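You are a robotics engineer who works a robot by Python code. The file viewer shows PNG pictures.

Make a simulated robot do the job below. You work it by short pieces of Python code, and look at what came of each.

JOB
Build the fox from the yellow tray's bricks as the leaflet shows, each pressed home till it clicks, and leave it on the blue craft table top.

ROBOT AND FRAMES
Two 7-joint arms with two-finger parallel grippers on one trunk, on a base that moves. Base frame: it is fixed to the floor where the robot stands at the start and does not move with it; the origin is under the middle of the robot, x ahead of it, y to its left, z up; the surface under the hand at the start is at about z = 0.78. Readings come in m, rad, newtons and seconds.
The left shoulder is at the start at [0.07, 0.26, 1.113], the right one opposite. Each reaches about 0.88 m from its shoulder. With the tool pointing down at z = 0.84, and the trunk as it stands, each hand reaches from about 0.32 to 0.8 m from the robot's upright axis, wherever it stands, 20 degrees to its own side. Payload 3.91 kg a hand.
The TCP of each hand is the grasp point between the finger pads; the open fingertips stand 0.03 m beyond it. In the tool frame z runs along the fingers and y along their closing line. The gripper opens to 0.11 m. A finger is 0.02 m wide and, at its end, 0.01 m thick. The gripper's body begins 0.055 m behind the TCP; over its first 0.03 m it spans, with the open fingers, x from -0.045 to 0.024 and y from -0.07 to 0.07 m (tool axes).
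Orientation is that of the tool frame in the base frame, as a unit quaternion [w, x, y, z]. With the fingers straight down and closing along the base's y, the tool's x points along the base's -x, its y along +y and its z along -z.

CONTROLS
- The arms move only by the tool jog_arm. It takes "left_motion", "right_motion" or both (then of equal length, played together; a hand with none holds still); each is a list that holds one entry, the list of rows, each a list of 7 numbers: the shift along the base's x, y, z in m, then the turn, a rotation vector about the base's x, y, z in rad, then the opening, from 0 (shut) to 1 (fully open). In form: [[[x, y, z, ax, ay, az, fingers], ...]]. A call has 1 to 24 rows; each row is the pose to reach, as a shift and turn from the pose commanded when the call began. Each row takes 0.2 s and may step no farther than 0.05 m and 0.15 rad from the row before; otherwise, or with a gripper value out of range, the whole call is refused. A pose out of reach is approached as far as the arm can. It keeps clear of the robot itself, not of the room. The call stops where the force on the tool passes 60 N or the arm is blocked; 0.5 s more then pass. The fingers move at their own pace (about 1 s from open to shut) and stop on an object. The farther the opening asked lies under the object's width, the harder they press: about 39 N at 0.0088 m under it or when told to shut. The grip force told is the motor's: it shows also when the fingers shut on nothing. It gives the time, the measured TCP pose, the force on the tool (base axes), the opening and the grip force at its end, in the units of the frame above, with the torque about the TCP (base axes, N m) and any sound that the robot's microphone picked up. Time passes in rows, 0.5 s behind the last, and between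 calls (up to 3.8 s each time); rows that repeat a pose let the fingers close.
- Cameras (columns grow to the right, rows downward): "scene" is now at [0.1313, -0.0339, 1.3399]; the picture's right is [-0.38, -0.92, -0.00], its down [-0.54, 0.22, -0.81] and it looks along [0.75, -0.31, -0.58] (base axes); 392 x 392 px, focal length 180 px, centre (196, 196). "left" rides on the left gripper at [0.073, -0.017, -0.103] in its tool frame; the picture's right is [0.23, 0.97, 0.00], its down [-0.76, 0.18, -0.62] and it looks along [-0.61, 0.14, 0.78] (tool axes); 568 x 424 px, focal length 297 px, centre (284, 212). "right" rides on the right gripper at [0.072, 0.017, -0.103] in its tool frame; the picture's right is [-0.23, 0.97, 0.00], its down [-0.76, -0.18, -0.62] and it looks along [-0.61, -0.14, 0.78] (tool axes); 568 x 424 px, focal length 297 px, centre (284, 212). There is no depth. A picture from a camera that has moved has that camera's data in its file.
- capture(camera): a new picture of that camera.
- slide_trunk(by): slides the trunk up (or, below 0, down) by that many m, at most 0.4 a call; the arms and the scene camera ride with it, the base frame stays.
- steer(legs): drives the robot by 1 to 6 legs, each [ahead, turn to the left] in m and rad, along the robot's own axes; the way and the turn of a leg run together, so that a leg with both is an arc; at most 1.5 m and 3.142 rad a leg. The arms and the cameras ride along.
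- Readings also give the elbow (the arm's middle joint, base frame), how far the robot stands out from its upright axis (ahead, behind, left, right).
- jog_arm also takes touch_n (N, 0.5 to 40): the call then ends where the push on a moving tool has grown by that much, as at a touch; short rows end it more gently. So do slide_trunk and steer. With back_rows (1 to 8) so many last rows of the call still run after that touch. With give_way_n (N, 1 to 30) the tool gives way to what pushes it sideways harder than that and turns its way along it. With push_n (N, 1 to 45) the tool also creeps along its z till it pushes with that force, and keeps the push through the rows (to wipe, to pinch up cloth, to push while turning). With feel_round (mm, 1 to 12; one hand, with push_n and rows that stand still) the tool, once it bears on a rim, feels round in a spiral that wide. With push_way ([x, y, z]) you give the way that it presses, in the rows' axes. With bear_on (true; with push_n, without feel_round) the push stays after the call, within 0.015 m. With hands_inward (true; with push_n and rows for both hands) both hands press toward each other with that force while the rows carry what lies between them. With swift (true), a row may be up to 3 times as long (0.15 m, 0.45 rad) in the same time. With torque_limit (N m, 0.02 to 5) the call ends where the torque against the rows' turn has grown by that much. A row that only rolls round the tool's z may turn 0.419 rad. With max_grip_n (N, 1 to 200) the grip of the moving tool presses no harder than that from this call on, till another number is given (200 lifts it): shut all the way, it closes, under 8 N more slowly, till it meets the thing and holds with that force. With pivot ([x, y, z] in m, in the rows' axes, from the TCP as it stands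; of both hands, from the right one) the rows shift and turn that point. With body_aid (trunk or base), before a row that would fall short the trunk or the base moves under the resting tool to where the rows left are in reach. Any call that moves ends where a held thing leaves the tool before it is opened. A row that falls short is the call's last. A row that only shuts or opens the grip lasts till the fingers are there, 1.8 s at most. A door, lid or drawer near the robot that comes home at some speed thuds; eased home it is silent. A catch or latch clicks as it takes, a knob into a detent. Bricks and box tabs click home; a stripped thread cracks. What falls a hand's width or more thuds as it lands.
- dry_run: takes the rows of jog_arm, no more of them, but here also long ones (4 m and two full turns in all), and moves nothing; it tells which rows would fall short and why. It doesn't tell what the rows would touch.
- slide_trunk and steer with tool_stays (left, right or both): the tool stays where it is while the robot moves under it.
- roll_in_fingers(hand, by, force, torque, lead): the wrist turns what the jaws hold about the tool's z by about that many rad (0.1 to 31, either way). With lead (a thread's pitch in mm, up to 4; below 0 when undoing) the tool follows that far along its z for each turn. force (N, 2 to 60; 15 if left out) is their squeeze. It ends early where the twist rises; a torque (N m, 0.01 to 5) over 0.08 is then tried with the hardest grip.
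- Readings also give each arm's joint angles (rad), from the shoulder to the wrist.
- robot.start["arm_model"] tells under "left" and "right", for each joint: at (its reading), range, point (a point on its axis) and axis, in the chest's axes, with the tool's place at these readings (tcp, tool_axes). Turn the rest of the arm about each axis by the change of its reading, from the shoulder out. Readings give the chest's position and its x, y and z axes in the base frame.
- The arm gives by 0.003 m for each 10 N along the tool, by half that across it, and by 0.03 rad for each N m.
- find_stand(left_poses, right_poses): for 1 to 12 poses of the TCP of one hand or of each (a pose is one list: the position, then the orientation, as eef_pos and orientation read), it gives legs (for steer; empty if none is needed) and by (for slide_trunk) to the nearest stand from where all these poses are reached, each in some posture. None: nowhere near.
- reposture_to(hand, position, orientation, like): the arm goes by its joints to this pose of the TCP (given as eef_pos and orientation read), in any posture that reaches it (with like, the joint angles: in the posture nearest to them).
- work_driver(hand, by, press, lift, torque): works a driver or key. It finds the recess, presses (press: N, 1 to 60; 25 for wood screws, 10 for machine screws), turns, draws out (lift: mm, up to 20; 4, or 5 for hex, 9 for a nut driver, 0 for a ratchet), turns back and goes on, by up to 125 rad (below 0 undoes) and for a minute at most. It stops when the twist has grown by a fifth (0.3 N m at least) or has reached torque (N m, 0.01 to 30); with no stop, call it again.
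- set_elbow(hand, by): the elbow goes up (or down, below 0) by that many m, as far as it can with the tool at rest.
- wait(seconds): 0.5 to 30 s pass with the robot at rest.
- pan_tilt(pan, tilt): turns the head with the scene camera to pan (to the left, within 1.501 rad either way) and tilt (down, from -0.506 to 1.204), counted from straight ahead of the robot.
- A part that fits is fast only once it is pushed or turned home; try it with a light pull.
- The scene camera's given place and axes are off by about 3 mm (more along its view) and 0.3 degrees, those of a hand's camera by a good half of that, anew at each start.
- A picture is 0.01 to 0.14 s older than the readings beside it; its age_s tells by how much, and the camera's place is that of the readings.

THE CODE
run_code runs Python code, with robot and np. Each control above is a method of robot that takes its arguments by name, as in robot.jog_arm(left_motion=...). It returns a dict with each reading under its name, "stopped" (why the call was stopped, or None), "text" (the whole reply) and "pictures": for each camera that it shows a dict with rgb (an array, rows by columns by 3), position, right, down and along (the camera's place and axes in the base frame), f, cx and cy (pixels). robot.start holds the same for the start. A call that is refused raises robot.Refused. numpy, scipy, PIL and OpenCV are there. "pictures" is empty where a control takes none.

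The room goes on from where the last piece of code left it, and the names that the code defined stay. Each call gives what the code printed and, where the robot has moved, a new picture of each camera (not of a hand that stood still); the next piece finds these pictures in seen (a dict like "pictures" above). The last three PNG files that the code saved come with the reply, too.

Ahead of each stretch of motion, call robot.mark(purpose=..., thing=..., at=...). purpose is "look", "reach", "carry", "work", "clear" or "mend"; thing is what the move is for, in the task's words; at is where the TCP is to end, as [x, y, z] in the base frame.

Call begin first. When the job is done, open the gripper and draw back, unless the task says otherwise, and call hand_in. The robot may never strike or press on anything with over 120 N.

Request:
begin()

```text
The code runs in /workdir/runs/start0.
time: 0.0
left_eef_pos: [0.6226, 0.1089, 1.0829]
left_orientation: [0.0, 0.001, 1.0, 0.0]
left_ft_force: [-1.3, -0.2, 0.2]
left_wrist_torque: [0.0, -0.01, 0.01]
left_opening: 0.1102
left_gripper_force: 0.0
left_joint angles: [2.178, -0.091, -2.264, 0.871, -1.459, 0.923, 2.361]
left_elbow: [0.3881, 0.2015, 1.3092]
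right_eef_pos: [0.4651, -0.4305, 1.118]
right_orientation: [0.0, 0.0, 1.0, 0.0]
right_ft_force: [-0.2, 0.1, 0.1]
right_wrist_torque: [0.0, 0.02, 0.03]
right_opening: 0.1102
right_gripper_force: 0.0
right_joint angles: [-0.382, 2.506, 0.445, 1.74, -1.241, 0.803, 2.283]
right_elbow: [0.2108, -0.4749, 1.3915]
trunk travel left (down, up): [-0.623, 0.317]
robot x, y, heading: [-0.005, 0.0011, 0.001]
stands out: [0.678, 0.284, 0.323, 0.556]
chest position: [0.0006, 0.0009, 1.1128]
chest axes: [[1.0, 0.0, -0.0002], [0.0, 1.0, 0.0002], [0.0002, -0.0002, 1.0]]
head pan, tilt: [-0.393, 0.621]
at 0 s; pictures: scene, right, left
```

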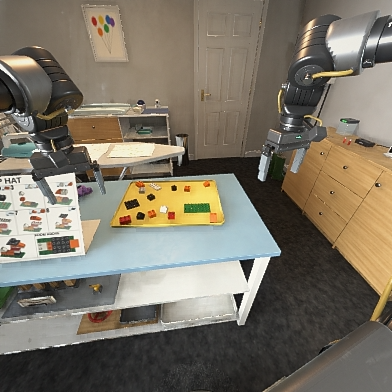

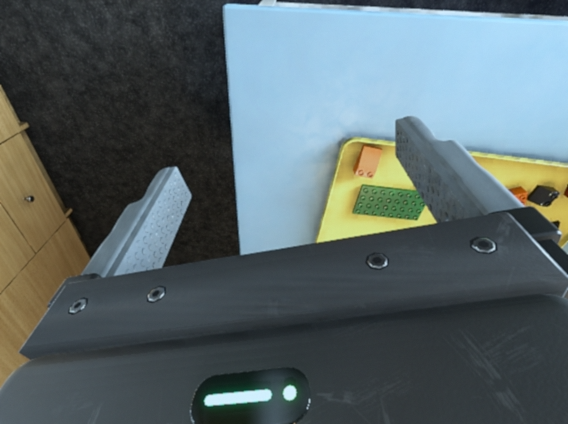

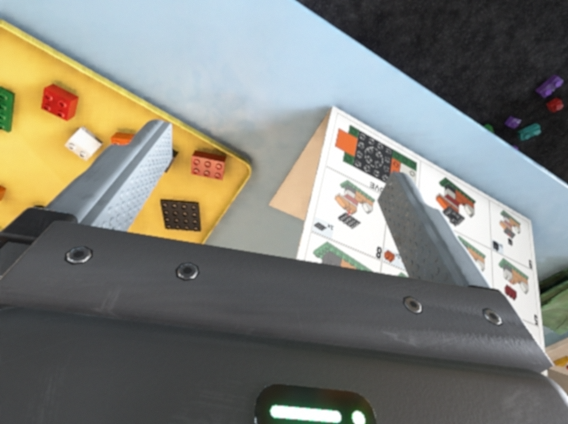

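```python
from PIL import Image
import cv2, json
S=robot.start
print(S.keys())
for k,p in S['pictures'].items():
    print(k,{a:(b if a!='rgb' else b.shape) for a,b in p.items()})
print(S['arm_model'])
def save(img,name,scale=1,box=None):
    im=Image.fromarray(np.asarray(img).astype(np.uint8))
    if box: im=im.crop(box)
    im=im.resize((int(im.width*scale),int(im.height*scale)),Image.LANCZOS)
    im.save(name)
save(S['pictures']['scene']['rgb'],'a.png',5,(0,140,290,300))
save(S['pictures']['left']['rgb'],'b.png',4,(280,90,568,330))
```

```text
dict_keys(['stopped', 'text', 'time', 'left_eef_pos', 'left_orientation', 'left_ft_force', 'left_wrist_torque', 'left_opening', 'left_gripper_force', 'left_joint angles', 'left_elbow', 'right_eef_pos', 'right_orientation', 'right_ft_force', 'right_wrist_torque', 'right_opening', 'right_gripper_force', 'right_joint angles', 'right_elbow', 'trunk travel left (down, up)', 'robot x, y, heading', 'stands out', 'chest position', 'chest axes', 'head pan, tilt', 'pictures', 'arm_model'])
scene {'position': array([ 0.1313, -0.0339,  1.3399]), 'right': array([-3.826e-01, -9.239e-01, -1.000e-04]), 'down': array([-0.5384,  0.2231, -0.8126]), 'along': array([ 0.7508, -0.3109, -0.5828]), 'f': 179.8, 'cx': 196.0, 'cy': 196.0, 'age_s': 0.119, 'rgb': (392, 392, 3)}
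right {'position': array([ 0.3925, -0.4127,  1.222 ]), 'right': array([2.285e-01, 9.735e-01, 5.000e-04]), 'down': array([ 0.7605, -0.1789,  0.6242]), 'along': array([ 0.6079, -0.1423, -0.7812]), 'f': 297.1, 'cx': 284.0, 'cy': 212.0, 'age_s': 0.113, 'rgb': (424, 568, 3)}
left {'position': array([0.5496, 0.0928, 1.1852]), 'right': array([-2.286e-01,  9.735e-01, -3.000e-04]), 'down': array([0.7609, 0.1789, 0.6237]), 'along': array([ 0.6073,  0.1424, -0.7817]), 'f': 297.1, 'cx': 284.0, 'cy': 212.0, 'age_s': 0.106, 'rgb': (424, 568, 3)}
{'left': {'at': [2.17782, -0.09006, -2.26352, 0.87127, -1.45997, 0.92345, 2.36126], 'range': [[-1.15192, 2.96706], [-0.40143, 2.56563], [-2.56563, 2.56563], [0.03491, 2.51327], [-1.46608, 1.46608], [-2.00713, 2.00713], [-3.00197, 3.00197]], 'point': [[0.0698, 0.188, 0.0], [0.0698, 0.2604, 0.0], [0.1626, 0.2502, 0.0645], [0.3888, 0.2027, 0.1976], [0.5789, 0.0663, 0.2071], [0.6229, 0.1098, 0.1604], [0.623, 0.1097, 0.1054]], 'axis': [[0.0, -1.0, 0.0002], [-0.5706, 0.0002, 0.8212], [-0.8179, 0.0897, -0.5683], [0.4862, 0.6359, -0.5994], [-0.4278, -0.4249, -0.7978], [-0.7035, 0.7107, -0.0013], [-0.0011, 0.0007, 1.0]], 'slides': [False, False, False, False, False, False, False], 'tcp': [0.6231, 0.1096, -0.0296], 'tool_axes': [[-1.0, 0.0001, -0.0011], [0.0001, 1.0, -0.0007], [0.0011, -0.0007, -1.0]]}, 'right': {'at': [-0.3824, 2.50699, 0.44454, 1.74097, -1.24041, 0.80268, 2.28376], 'range': [[-1.15192, 2.96706], [-0.40143, 2.56563], [-2.56563, 2.56563], [0.03491, 2.51327], [-1.46608, 1.46608], [-2.00713, 2.00713], [-3.00197, 3.00197]], 'point': [[0.0698, -0.1876, 0.0001], [0.0698, -0.2599, 0.0001], [0.1039, -0.3272, 0.085], [0.2124, -0.4735, 0.2798], [0.428, -0.3873, 0.2498], [0.4645, -0.4295, 0.196], [0.4645, -0.4295, 0.141]], 'axis': [[0.0, -1.0, 0.0002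], [-0.9278, 0.0001, 0.373], [0.3004, -0.5927, 0.7473], [-0.1994, 0.7271, 0.6569], [0.4539, -0.5255, 0.7195], [0.7568, 0.6536, 0.0], [0.0003, -0.0004, -1.0]], 'slides': [False, False, False, False, False, False, False], 'tcp': [0.4645, -0.4295, 0.006], 'tool_axes': [[-1.0, 0.0005, -0.0003], [0.0005, 1.0, -0.0004], [0.0003, -0.0004, -1.0]]}}
at 0 s; pictures: a.png, b.png
```

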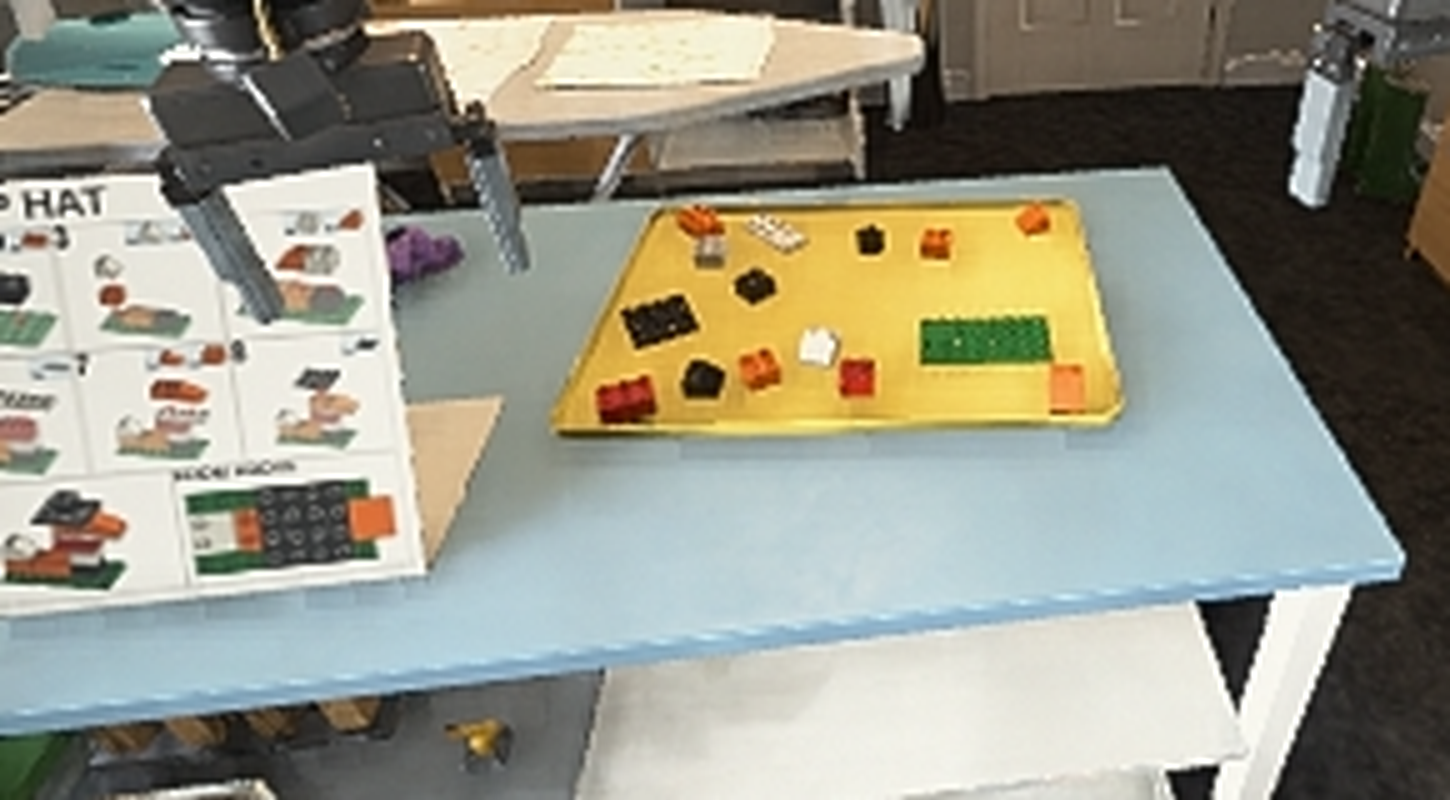

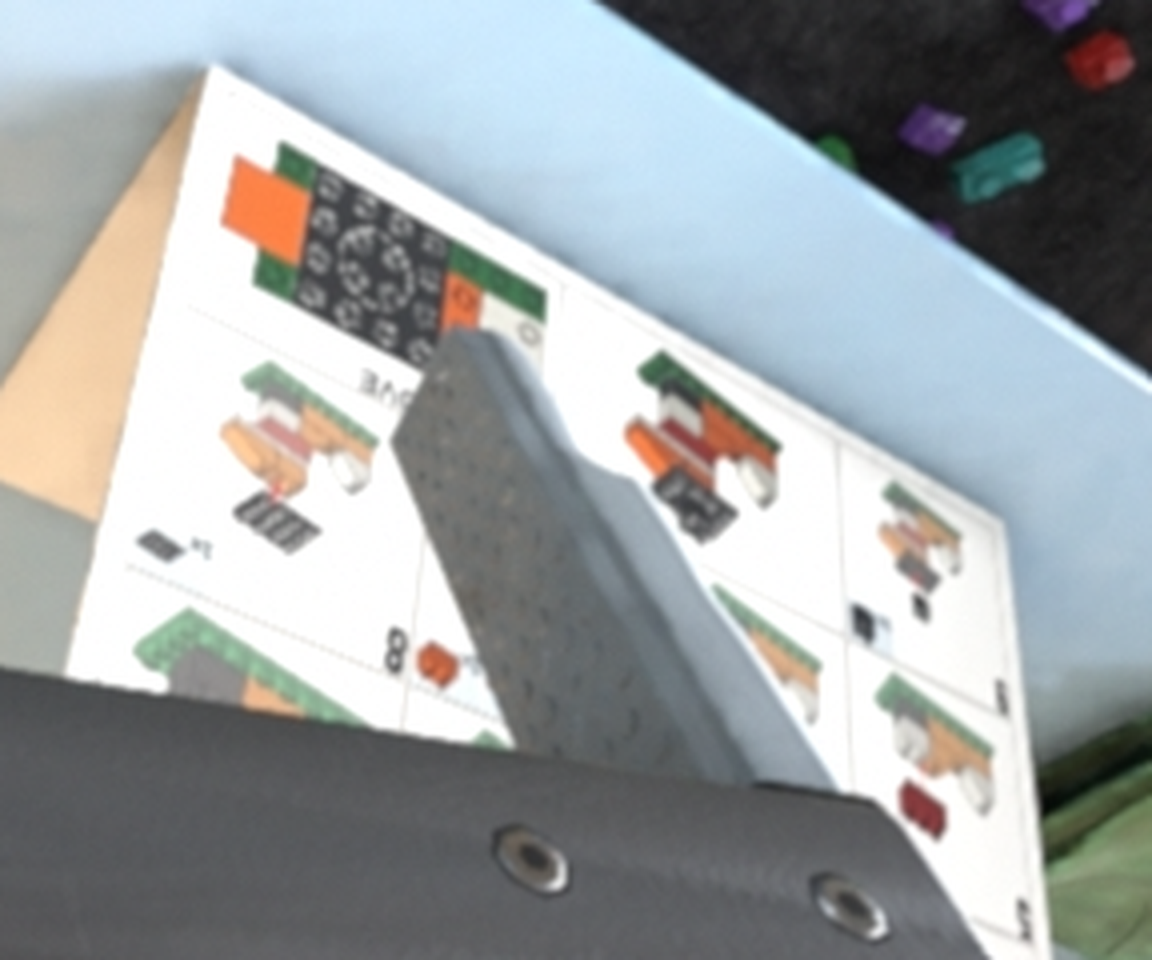

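```python
from scipy.spatial.transform import Rotation as Rot
def ray(p,u,v):
    d=np.array(p['along'])+np.array(p['right'])*(u-p['cx'])/p['f']+np.array(p['down'])*(v-p['cy'])/p['f']
    return np.array(p['position']),d/np.linalg.norm(d)
def onz(p,u,v,z):
    o,d=ray(p,u,v); return o+d*(z-o[2])/d[2]
def proj(p,X):
    X=np.atleast_2d(X)-np.array(p['position'])
    z=X@np.array(p['along'])
    return np.stack([p['cx']+p['f']*(X@np.array(p['right']))/z,p['cy']+p['f']*(X@np.array(p['down']))/z],1)
def tri(obs):
    A=np.zeros((3,3));b=np.zeros(3)
    for p,u,v in obs:
        o,d=ray(p,u,v);M=np.eye(3)-np.outer(d,d);A+=M;b+=M@o
    X=np.linalg.solve(A,b)
    return X,[np.round(proj(p,X)[0]-[u,v],1) for p,u,v in obs]
np.set_printoptions(precision=4,suppress=True,linewidth=150)
P0=S['pictures']; sc,L,Rr=P0['scene'],P0['left'],P0['right']
print('leaf br',tri([(sc,425/5,140+573/5),(L,280+214/4,90+66/4)]))
print('table corner',tri([(sc,1404/5,140+555/5),(Rr,224,5)]))
for n,(u,v) in dict(tfl=(552,430),tfr=(1122,420),tbr=(1075,200),tbl=(655,208),g1=(921,362),g2=(1052,358),g3=(1045,318),tab_br=(1168,168),tab_fl=(0,715)).items():
    print(n,onz(sc,u/5,140+v/5,0.785))
print('leaf bl',onz(L,280+1003/4,90+522/4,0.78))
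robot.mark(purpose='look',thing='leaflet',at=S['left_eef_pos'])
r=robot.pan_tilt(pan=0.15,tilt=0.75)
print(r['text'])
p=robot.capture(camera='scene')['pictures']['scene']
sc1=p
save(p['rgb'],'a.png',5,(40,90,360,290))
```

```text
leaf br (array([0.6723, 0.1895, 0.7748]), [array([-0.6,  0.2]), array([-1.4, -0.1])])
table corner (array([ 0.4042, -0.4904,  0.7805]), [array([0., 0.]), array([0.1, 0.1])])
tfl [0.7826 0.0945 0.785 ]
tfr [ 0.6058 -0.3641  0.785 ]
tbr [ 0.9555 -0.4995  0.785 ]
tbl [ 1.1306 -0.0283  0.785 ]
g1 [ 0.7452 -0.2281  0.785 ]
g2 [ 0.7033 -0.3444  0.785 ]
g3 [ 0.761 -0.365  0.785]
tab_br [ 0.9815 -0.6468  0.785 ]
tab_fl [0.6472 0.4234 0.785 ]
leaf bl [0.7825 0.5998 0.78  ]
time: 1.4
left_eef_pos: [0.6226, 0.1088, 1.0829]
left_orientation: [0.0, 0.001, 1.0, 0.0]
left_ft_force: [-0.1, -1.1, -0.4]
left_wrist_torque: [0.01, -0.01, -0.01]
left_opening: 0.1102
left_gripper_force: 0.0
left_joint angles: [2.178, -0.091, -2.264, 0.871, -1.459, 0.923, 2.361]
left_elbow: [0.3881, 0.2015, 1.3092]
right_eef_pos: [0.4651, -0.4305, 1.118]
right_orientation: [0.0, 0.0, 1.0, 0.0]
right_ft_force: [-0.2, 1.4, -0.2]
right_wrist_torque: [0.02, -0.02, 0.01]
right_opening: 0.1102
right_gripper_force: 0.1
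right_joint angles: [-0.382, 2.506, 0.445, 1.74, -1.241, 0.803, 2.283]
right_elbow: [0.2108, -0.4749, 1.3915]
trunk travel left (down, up): [-0.623, 0.317]
robot x, y, heading: [-0.005, 0.0011, 0.001]
stands out: [0.678, 0.284, 0.323, 0.556]
chest position: [0.0006, 0.0009, 1.1128]
chest axes: [[1.0, 0.0, -0.0002], [0.0, 1.0, 0.0002], [0.0002, -0.0002, 1.0]]
head pan, tilt: [0.148, 0.749]
at 1 s; pictures: scene, a.png
```

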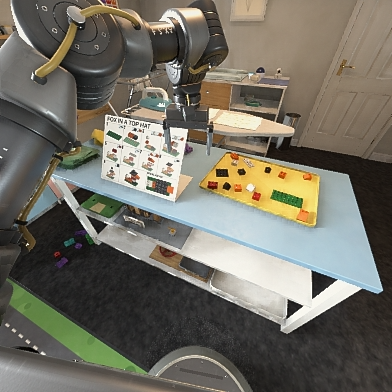

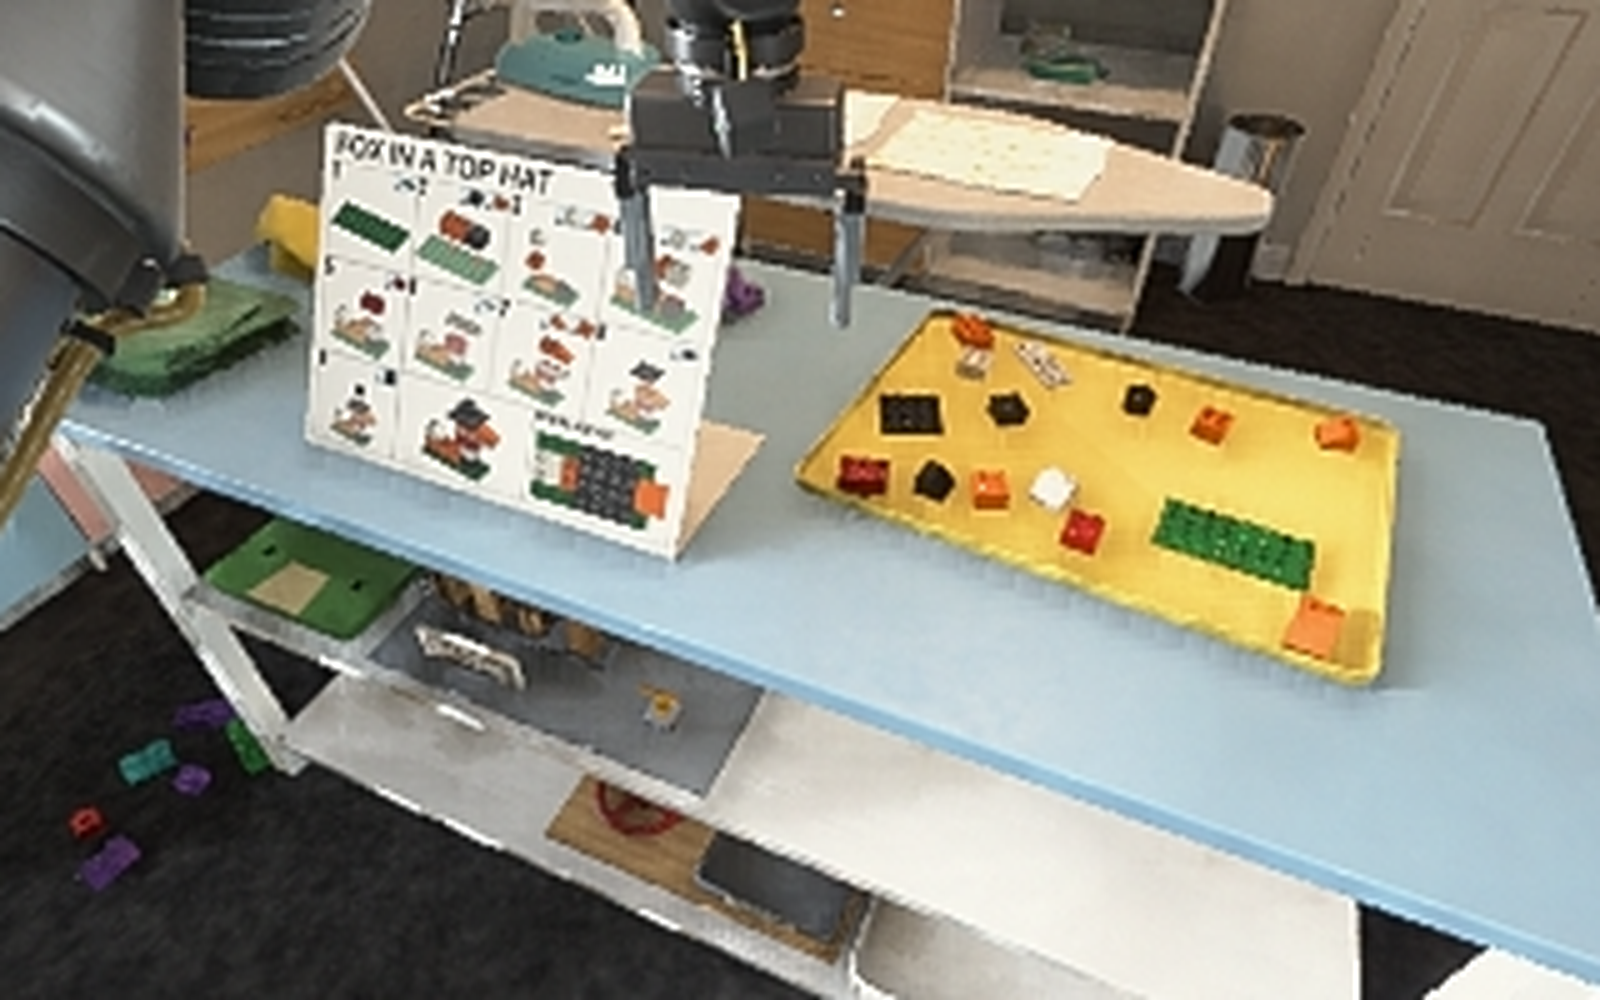

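```python
c1=lambda u,v:(sc1,40+u/5,90+v/5)
BR=tri([c1(675,558),(sc,425/5,140+573/5),(L,280+214/4,90+66/4)]);print(BR)
BL=tri([c1(305,440),(L,280+1003/4,90+522/4)]);print(BL)
BR=BR[0];BL=BL[0]
ex=(BR-BL);W=np.linalg.norm(ex);ex/=W
def onplane(p,u,v,P,n):
    o,d=ray(p,u,v);return o+d*((P-o)@n)/(d@n)
TR=onplane(*c1(740,197),BR,ex);TL=onplane(*c1(328,125),BL,ex)
print(W,ex,TR,TL,np.linalg.norm(TR-BR),np.linalg.norm(TL-BL),TR-BR,TL-BL)
print(sc1['position'])
```

```text
(array([0.672 , 0.1881, 0.7752]), [array([-0.6, -0.1]), array([-0.2,  0.1]), array([-2.3, -0.4])])
(array([0.7808, 0.5957, 0.7795]), [array([-0.4, -0.5]), array([-1.5, -1.3])])
0.42184529579172153 [-0.2579 -0.9661 -0.0102] [0.8182 0.1463 1.0383] [0.9265 0.5541 1.0365] 0.30382660523366617 0.29825534171736 [ 0.1461 -0.0418  0.2631] [ 0.1456 -0.0416  0.2569]
[0.1322 0.0119 1.329 ]
at 1 s; pictures: none, as the robot has not moved
```

```python
def q2R(q): return Rot.from_quat([q[1],q[2],q[3],q[0]])
def R2q(R):
    q=R.as_quat(); return [float(q[3]),float(q[0]),float(q[1]),float(q[2])]
last=dict(r)
CAM={}
for h in('left','right'):
    p=P0[h];Rt=q2R(S[h+'_orientation'])
    M=np.stack([p['right'],p['down'],p['along']],1)
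    CAM[h]=(Rt.inv().apply(p['position']-np.array(S[h+'_eef_pos'])),Rt.inv()*Rot.from_matrix(M))
    print(CAM[h][0],CAM[h][1].as_matrix().T)
def pose(h): return np.array(last[h+'_eef_pos']),q2R(last[h+'_orientation'])
grip={'left':1.0,'right':1.0}
def plan(h,wps,step=0.04,astep=0.12,n=None,start=None):
    """wps: list of (pos,Rot,opening); returns rows with eased spacing and rounded corners"""
    p0,R0=start if start else pose(h)
    P=[p0];Rs=[R0];G=[grip[h]]
    for w in wps:
        P.append(np.array(w[0],float));Rs.append(w[1] if w[1] is not None else Rs[-1]);G.append(w[2] if len(w)>2 and w[2] is not None else G[-1])
    c=[max(np.linalg.norm(P[i+1]-P[i])/step,(Rs[i+1]*Rs[i].inv()).magnitude()/astep,1e-3) for i in range(len(wps))]
    T=np.r_[0,np.cumsum(c)]
    if n is None: n=min(24,max(2,int(np.ceil(T[-1]))+1))
    w=np.ones(n)
    if n>3: w[0]=w[-1]=0.5
    s=np.cumsum(w)/w.sum()*T[-1]
    rows=[]
    for t in s:
        i=min(np.searchsorted(T,t-1e-9)-1,len(c)-1);i=max(i,0);a=min(1,(t-T[i])/c[i])
        p=P[i]+a*(P[i+1]-P[i]);R=Rot.from_rotvec(a*(Rs[i+1]*Rs[i].inv()).as_rotvec())*Rs[i]
        rows.append([*map(float,p-p0),*map(float,(R*R0.inv()).as_rotvec()),float(np.clip(G[i]+a*(G[i+1]-G[i]),0,1))])
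    return rows
def brief(r,hs=('left','right')):
    print('t',r.get('time'),'stopped:',r['stopped'])
    for h in hs:
        print(' ',h,r[h+'_eef_pos'],r[h+'_orientation'],'F',r[h+'_ft_force'],'T',r[h+'_wrist_torque'],'open',r[h+'_opening'],'gf',r[h+'_gripper_force'],'q',r[h+'_joint angles'])
    known=('time','left_','right_','trunk travel','robot x','stands out','chest','head pan')
    for l in r['text'].split('\n'):
        if not l.startswith(known) or 'mean' in l: print('  >',l)
def jog(left=None,right=None,quiet=False,**kw):
    a={}
    if left is not None: a['left_motion']=[left];grip['left']=left[-1][6]
    if right is not None: a['right_motion']=[right];grip['right']=right[-1][6]
    r=robot.jog_arm(**a,**kw);last.update(r)
    if not quiet: brief(r,[h for h,x in(('left',left),('right',right)) if x is not None])
    return r
ex=np.array([-0.258,-0.966,0]);ex/=np.linalg.norm(ex)
ey=np.array([0.5*0.966,-0.5*0.258,0.866]);ey/=np.linalg.norm(ey)
en=np.cross(ex,ey);LO=np.array([0.7805,0.595,0.779])
def viewpose(h,target,d,dirv,rightv,pix=(284,110)):
    a=np.array([(pix[0]-284)/297.1,(pix[1]-212)/297.1,1]);a/=np.linalg.norm(a)
    Rc,_=Rot.align_vectors([dirv,rightv],[a,[1,0,0]],weights=[100,1])
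    Rt=Rc*CAM[h][1].inv()
    return np.array(target)-d*np.array(dirv)-Rt.apply(CAM[h][0]),Rt
for (a,b) in[(0.31,0.185),(0.11,0.185),(0.21,0.07)]:
    p,R=viewpose('left',LO+a*ex+b*ey,0.21,-en,-ex,(284,120));print(p,R.as_matrix()[:,2])
    rows=plan('left',[(p,R)]);print(len(rows),robot.dry_run(left_motion=[rows])['text'])
```

```text
[ 0.073  -0.0162 -0.1023] [[ 0.2306  0.9731  0.0003]
 [-0.7605  0.1804 -0.6237]
 [-0.607   0.1436  0.7817]]
[ 0.0726  0.0178 -0.104 ] [[-0.2285  0.9735 -0.0005]
 [-0.7605 -0.1789 -0.6243]
 [-0.6078 -0.1423  0.7812]]
[0.732  0.2861 1.0109] [ 0.6031 -0.1608 -0.7813]
8 every row is in reach
[0.7836 0.4793 1.0109] [ 0.6031 -0.1608 -0.7813]
12 every row is in reach
[0.7023 0.3975 0.9113] [ 0.6031 -0.1608 -0.7813]
10 every row is in reach
at 1 s; pictures: scene
```

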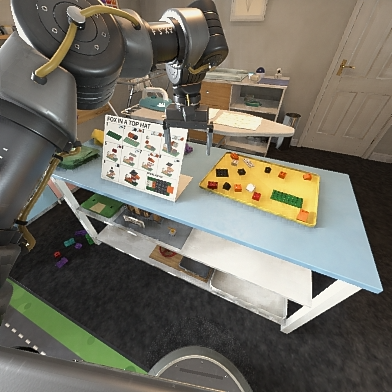

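```python
def rect(p,a0,a1,b0,b1,res=0.00025,O=None):
    O=LO if O is None else O
    A,B=np.meshgrid(np.arange(a0,a1,res),np.arange(b1,b0,-res))
    X=O+A.reshape(-1,1)*ex+B.reshape(-1,1)*ey
    uv=proj(p,X).reshape(*A.shape,2).astype(np.float32)-0.5
    return cv2.remap(p['rgb'],uv[...,0],uv[...,1],cv2.INTER_LANCZOS4)
p,R=viewpose('left',LO+0.255*ex+0.255*ey,0.205,-en,-ex,(284,120))
robot.mark(purpose='look',thing='leaflet',at=p.tolist())
r=jog(left=plan('left',[(p,R)]))
lf1=robot.capture(camera='left')['pictures']['left']
save(rect(lf1,0.05,0.43,0.16,0.3,0.0002),'a.png')
```

```text
t 3.4 stopped: None
  left [0.7849, 0.3307, 1.0692] [0.331, 0.23, 0.915, -0.006] F [-0.1, -1.3, 0.2] T [0.0, 0.01, -0.03] open 0.1102 gf 0.0 q [2.058, 0.478, -2.166, 0.986, -0.81, 0.347, 1.792]
  > left joints allow a turn about the tool's z of: [5.061, -1.745]
at 3 s; pictures: scene, left, a.png
```

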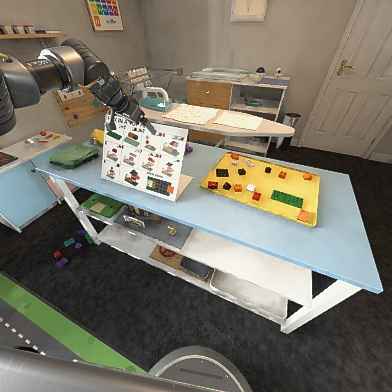

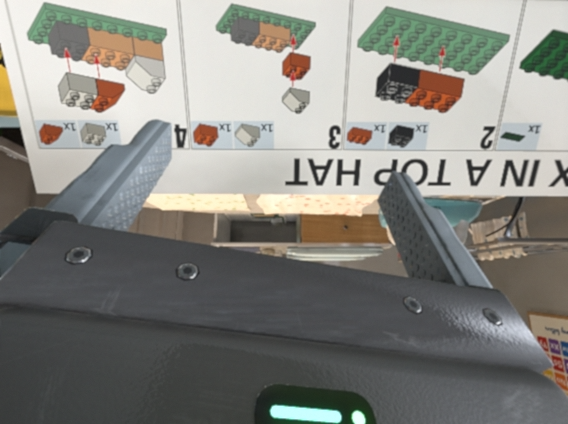

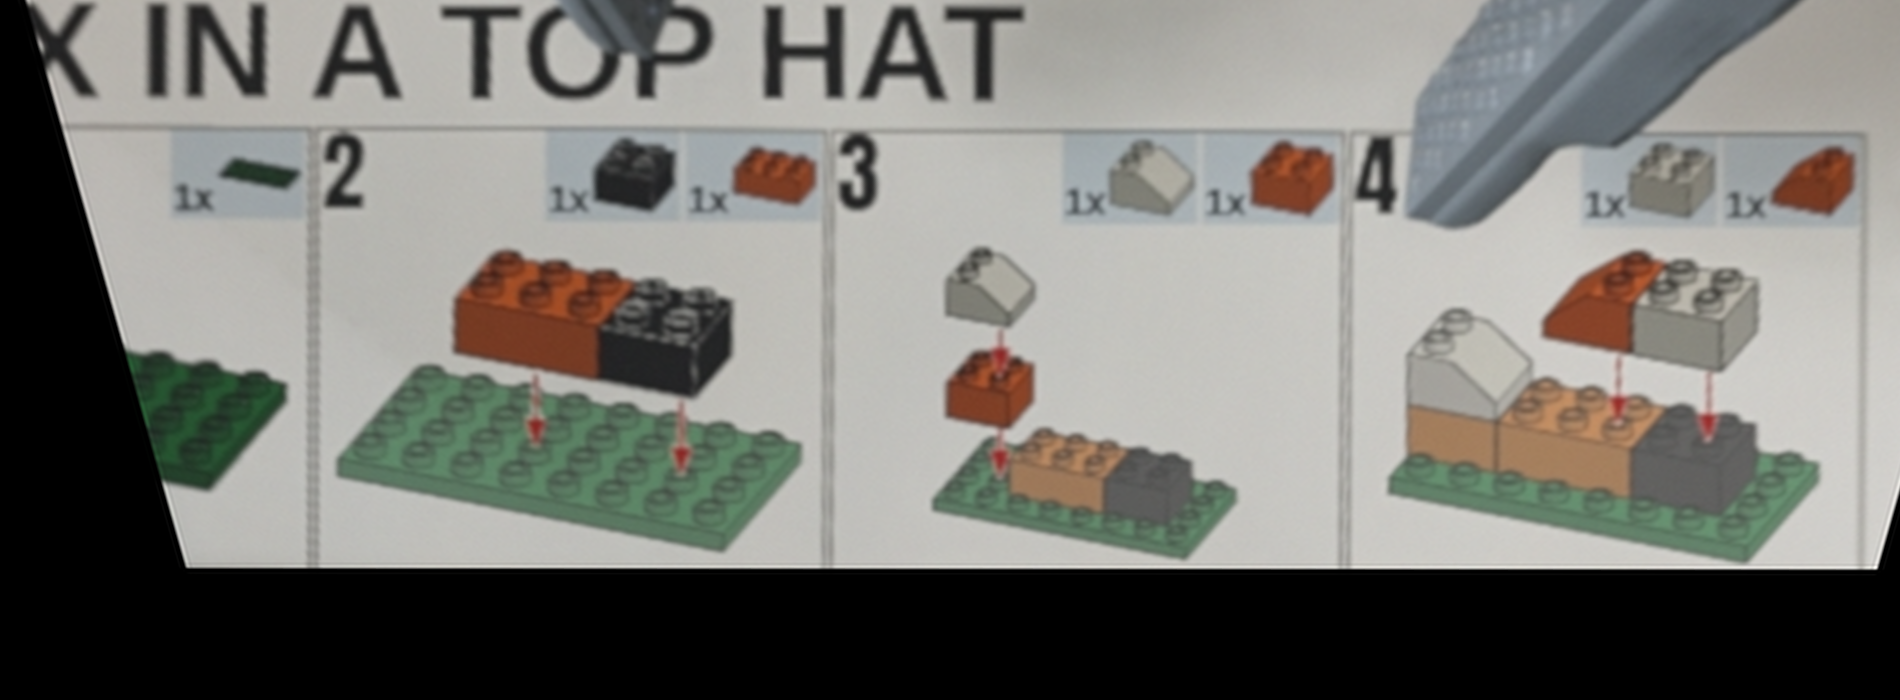

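```python
p,R=viewpose('left',LO+0.195*ex+0.168*ey,0.21,-en,-ex,(284,120))
robot.mark(purpose='look',thing='leaflet',at=p.tolist())
r=jog(left=plan('left',[(p,R)]))
lf2=robot.capture(camera='left')['pictures']['left']
save(rect(lf2,0.0,0.22,0.09,0.195,0.00012),'a.png')
save(rect(lf2,0.205,0.425,0.09,0.195,0.00012),'b.png')
```

```text
t 4.6 stopped: None
  left [0.755, 0.3994, 0.9973] [0.333, 0.228, 0.915, -0.005] F [0.3, -0.4, -1.1] T [0.01, -0.01, 0.01] open 0.1102 gf 0.0 q [1.986, 0.696, -2.149, 1.18, -0.73, 0.218, 1.721]
  > left joints allow a turn about the tool's z of: [4.887, -1.571]
at 5 s; pictures: scene, left, a.png, b.png
```

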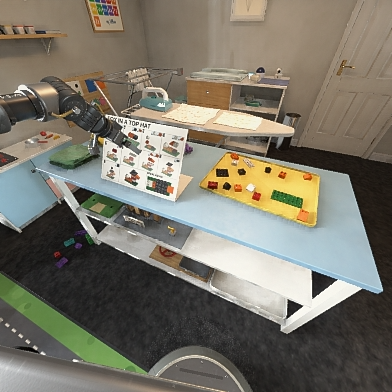

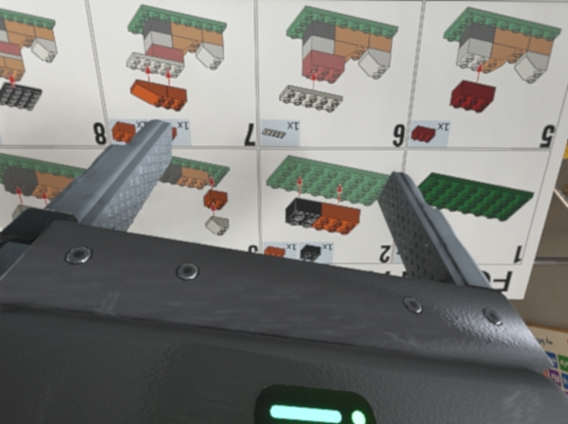

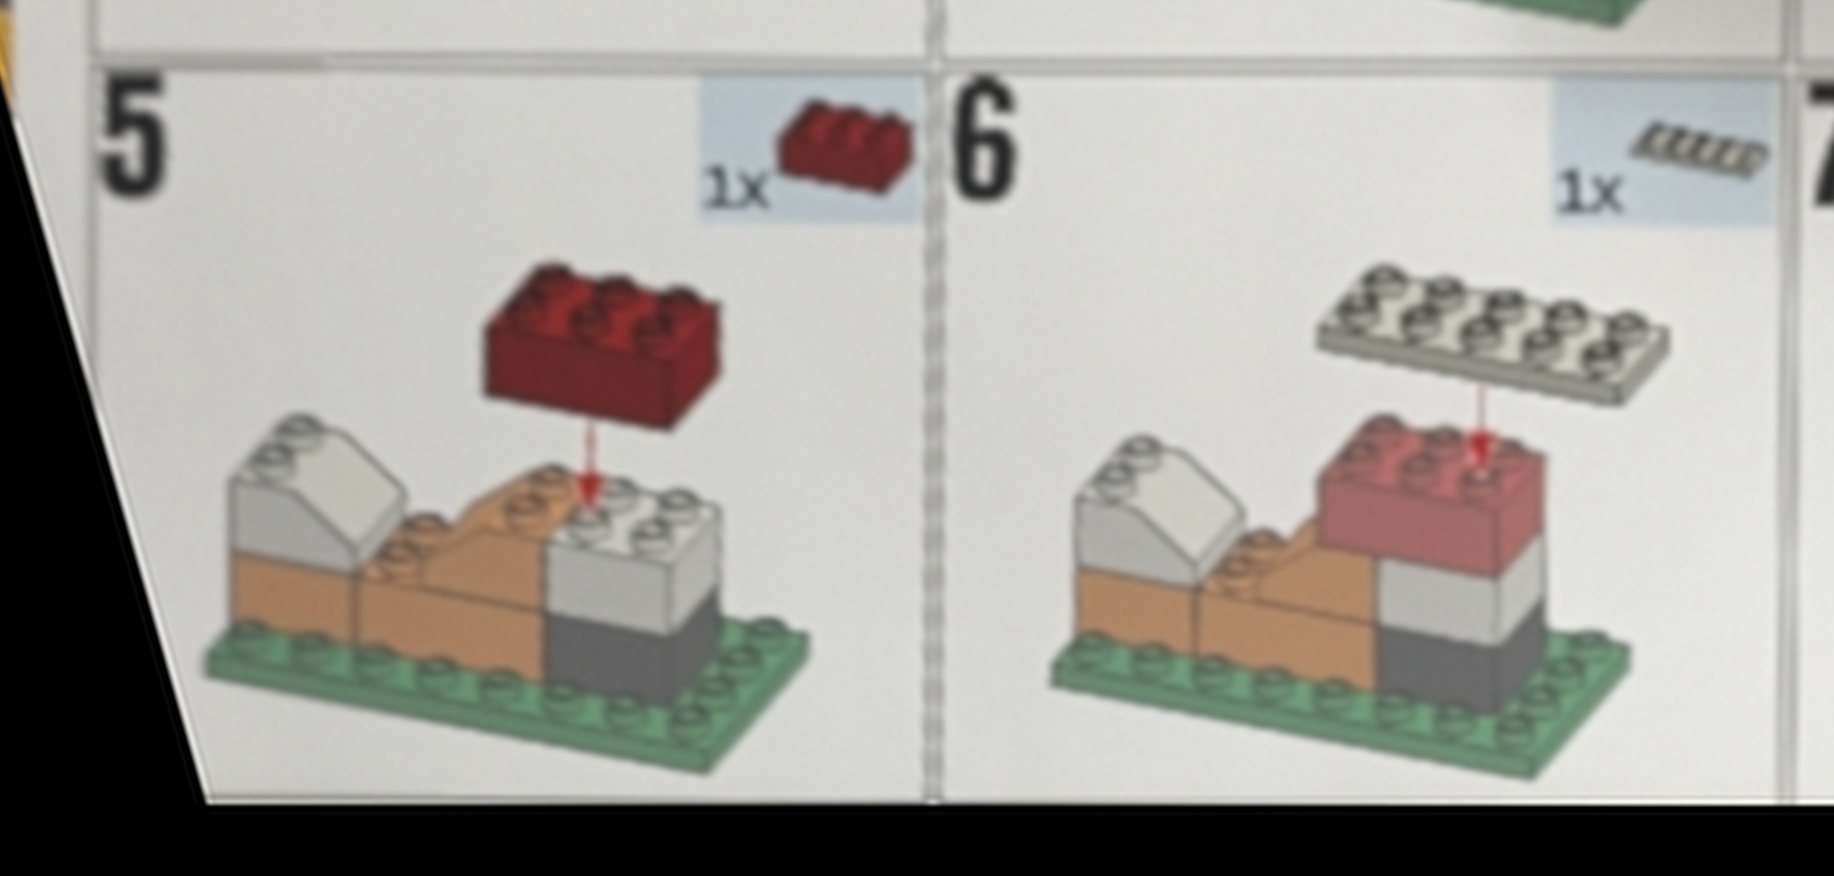

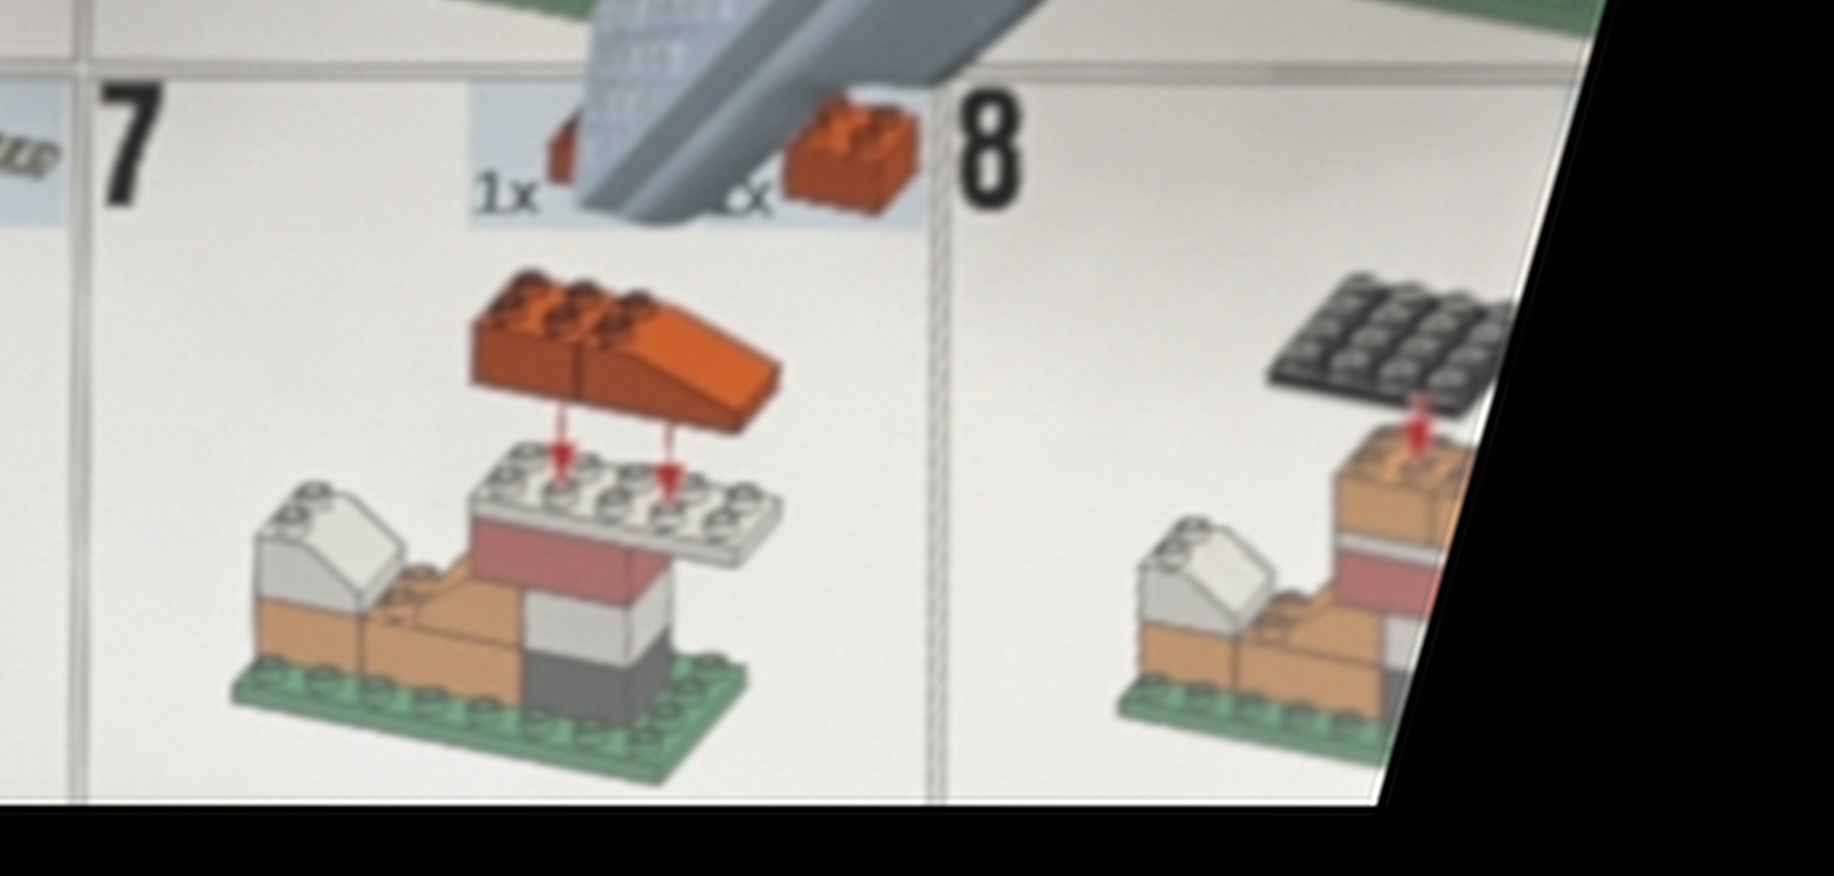

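```python
p,R=viewpose('left',LO+0.205*ex+0.085*ey,0.21,-en,-ex,(284,120))
robot.mark(purpose='look',thing='leaflet',at=p.tolist())
r=jog(left=plan('left',[(p,R)]))
lf3=robot.capture(camera='left')['pictures']['left']
save(rect(lf3,0.0,0.27,0.0,0.105,0.00014),'a.png')
save(rect(lf3,0.24,0.425,0.0,0.195,0.00016),'b.png')
```

```text
t 5.8 stopped: None
  left [0.7086, 0.3982, 0.9227] [0.33, 0.232, 0.915, -0.002] F [0.6, 0.5, 0.9] T [0.0, -0.02, 0.0] open 0.1102 gf 0.1 q [1.916, 0.826, -2.162, 1.436, -0.639, 0.016, 1.754]
  > left joints allow a turn about the tool's z of: [4.887, -1.396]
at 6 s; pictures: scene, left, a.png, b.png
```

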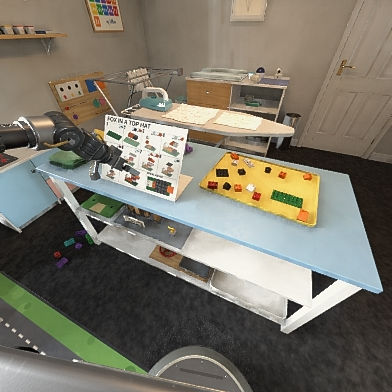

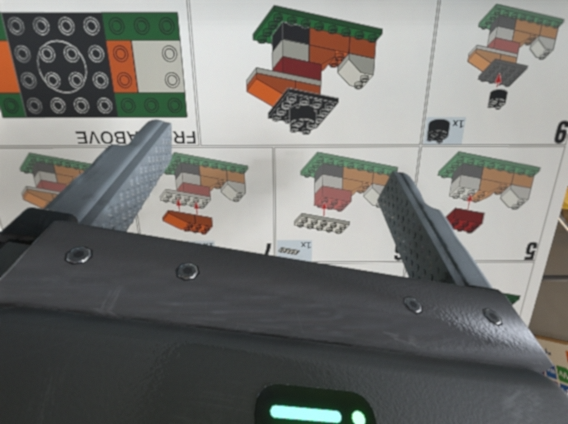

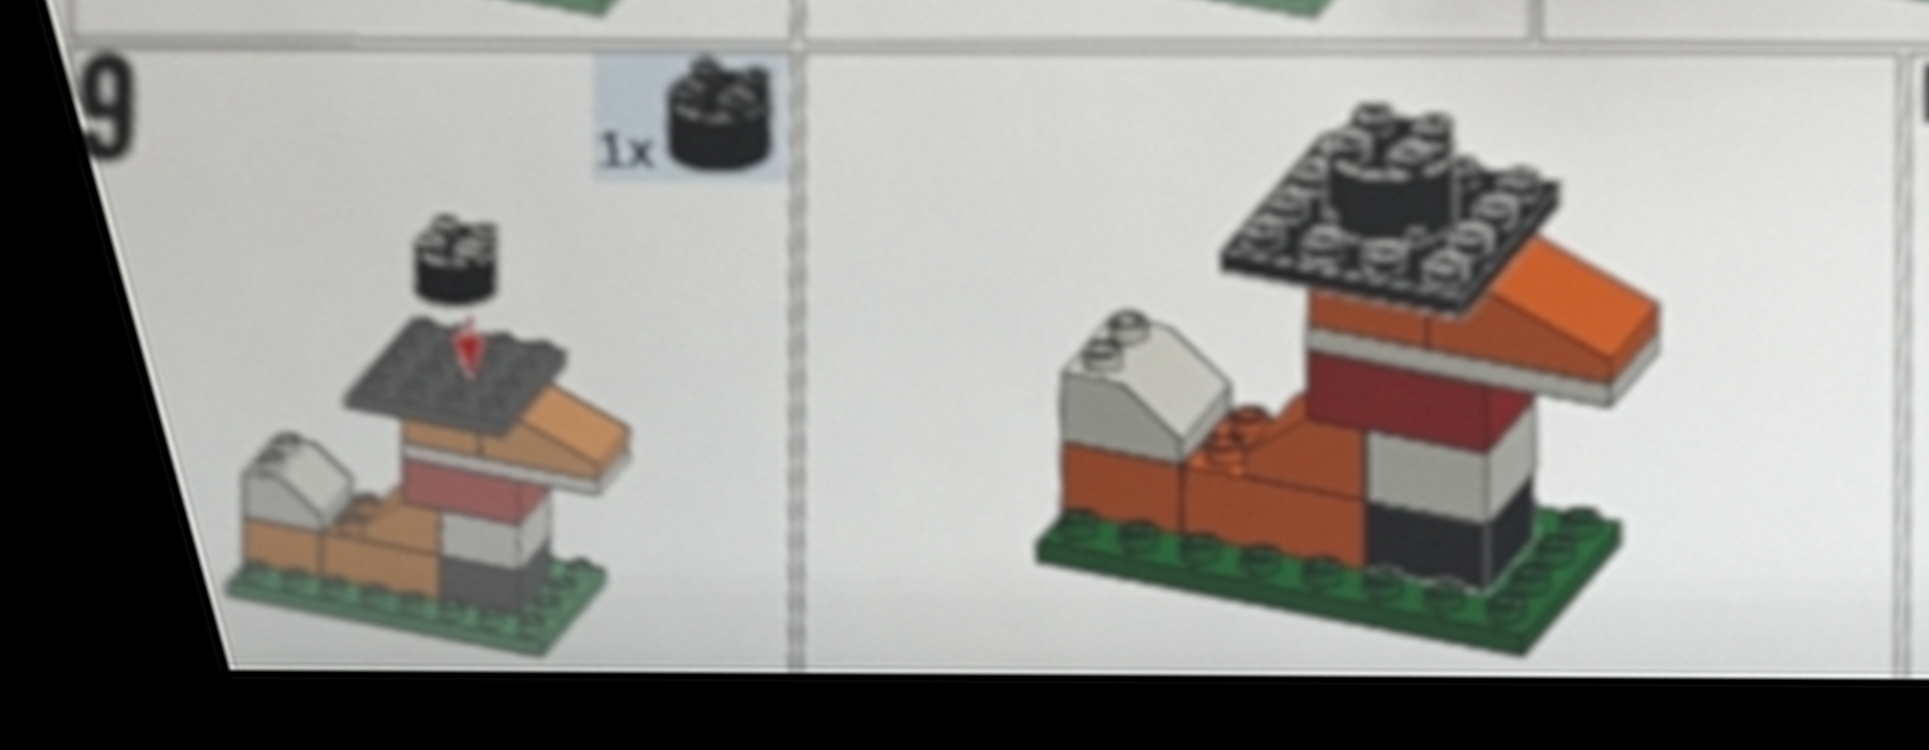

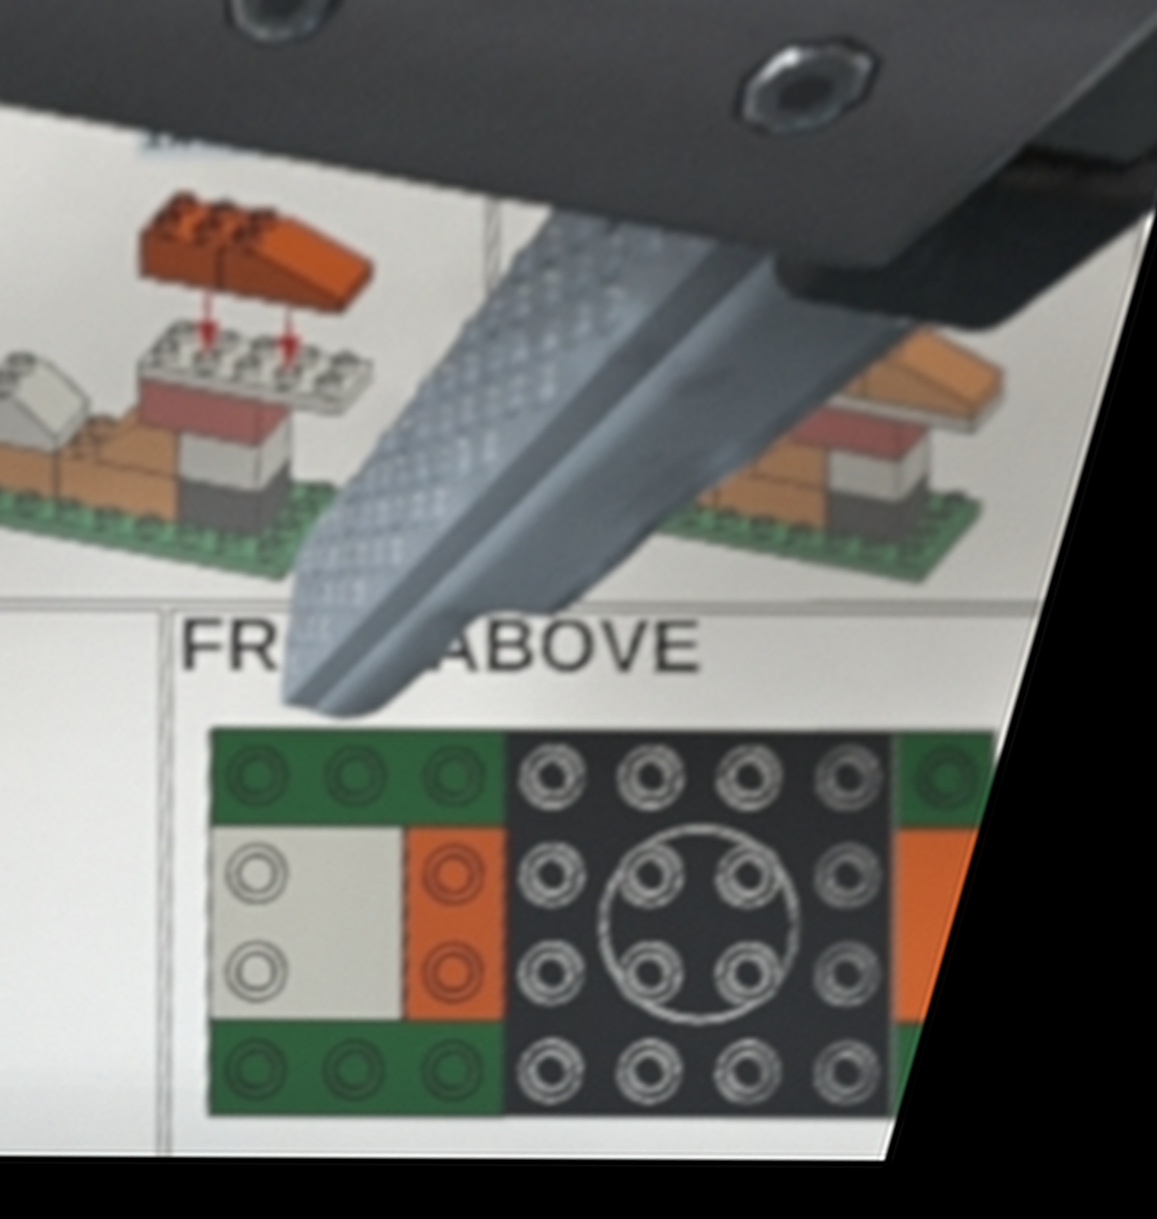

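```python
TH=-0.2605
nn=np.array([np.cos(TH),np.sin(TH),0]);tt=np.array([-np.sin(TH),np.cos(TH),0])
NT=lambda X:np.array([X@nn,X@tt,X[2]])
W3=lambda n,t,z:n*nn+t*tt+np.array([0,0,z])
B0=dict(o23=(972,330),wsl=(973,363),wpl=(1043,365),rnd=(1139,400),o22b=(1212,425),osl=(1337,435),bk_far=(1008,410),bpl=(911,414),red23=(864,474),bk=(934,481),o22a=(990,489),w22=(1053,489),red22=(1083,530),green=(1237,543),osl3=(1314,625))
BP={}
for k,(u,v) in B0.items():
    BP[k]=onz(*c1(u,v),0.793 if k not in('wpl','bpl','green') else 0.788);print(k,BP[k],NT(BP[k]))
for n_,(u,v,z) in dict(footL=(292,772,0),trayFL=(797,485,0.78),trayFR=(1375,688,0.78),edge1=(60,418,0.78),edge2=(1590,965,0.78)).items(): print(n_,NT(onz(*c1(u,v),z)))
print('footR',NT(onz(sc1,284,333,0)),NT(onz(sc,241,325,0)))
p=seen['scene'];save(p['rgb'],'a.png',4,(0,150,392,392))
def topview(p,n0,n1,t0,t1,z,res=0.0004):
    T,N=np.meshgrid(np.arange(t1,t0,-res),np.arange(n1,n0,-res))
    X=N.reshape(-1,1)*nn+T.reshape(-1,1)*tt+[0,0,z]
    uv=proj(p,X).reshape(*T.shape,2).astype(np.float32)-0.5
    return cv2.remap(p['rgb'],uv[...,0],uv[...,1],cv2.INTER_LANCZOS4)
save(topview(sc,0.5,1.15,-0.3,0.4,0.795,0.0006),'b.png')
print(last['stands out'])
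```

```text
o23 [ 1.0688 -0.0714  0.793 ] [1.0512 0.2063 0.793 ]
wsl [ 0.9985 -0.072   0.793 ] [0.9834 0.1876 0.793 ]
wpl [ 1.0138 -0.149   0.788 ] [1.018  0.1172 0.788 ]
rnd [ 0.9526 -0.2416  0.793 ] [0.9827 0.0119 0.793 ]
o22b [ 0.9185 -0.3077  0.793 ] [ 0.9668 -0.0608  0.793 ]
osl [ 0.9194 -0.4265  0.793 ] [ 0.9983 -0.1753  0.793 ]
bk_far [ 0.9146 -0.1067  0.793 ] [0.9112 0.1324 0.793 ]
bpl [ 0.9    -0.0092  0.788 ] [0.872  0.2229 0.788 ]
red23 [0.79   0.0306 0.793 ] [0.7555 0.233  0.793 ]
bk [ 0.7894 -0.0346  0.793 ] [0.7717 0.1699 0.793 ]
o22a [ 0.7854 -0.0859  0.793 ] [0.781  0.1193 0.793 ]
w22 [ 0.794  -0.1432  0.793 ] [0.8041 0.0661 0.793 ]
red22 [ 0.7412 -0.1652  0.793 ] [0.7588 0.0313 0.793 ]
green [ 0.7496 -0.2977  0.788 ] [ 0.801  -0.0946  0.788 ]
osl3 [ 0.6556 -0.3342  0.793 ] [ 0.7195 -0.154   0.793 ]
footL [0.5604 1.1299 0.    ]
trayFL [0.7301 0.2903 0.78  ]
trayFR [ 0.6839 -0.201   0.78  ]
edge1 [0.5263 1.0321 0.78  ]
edge2 [ 0.5104 -0.3078  0.78  ]
footR [ 0.5431 -0.3449  0.    ] [ 0.5472 -0.3437  0.    ]
[0.761, 0.284, 0.601, 0.555]
at 6 s; pictures: a.png, b.png
```

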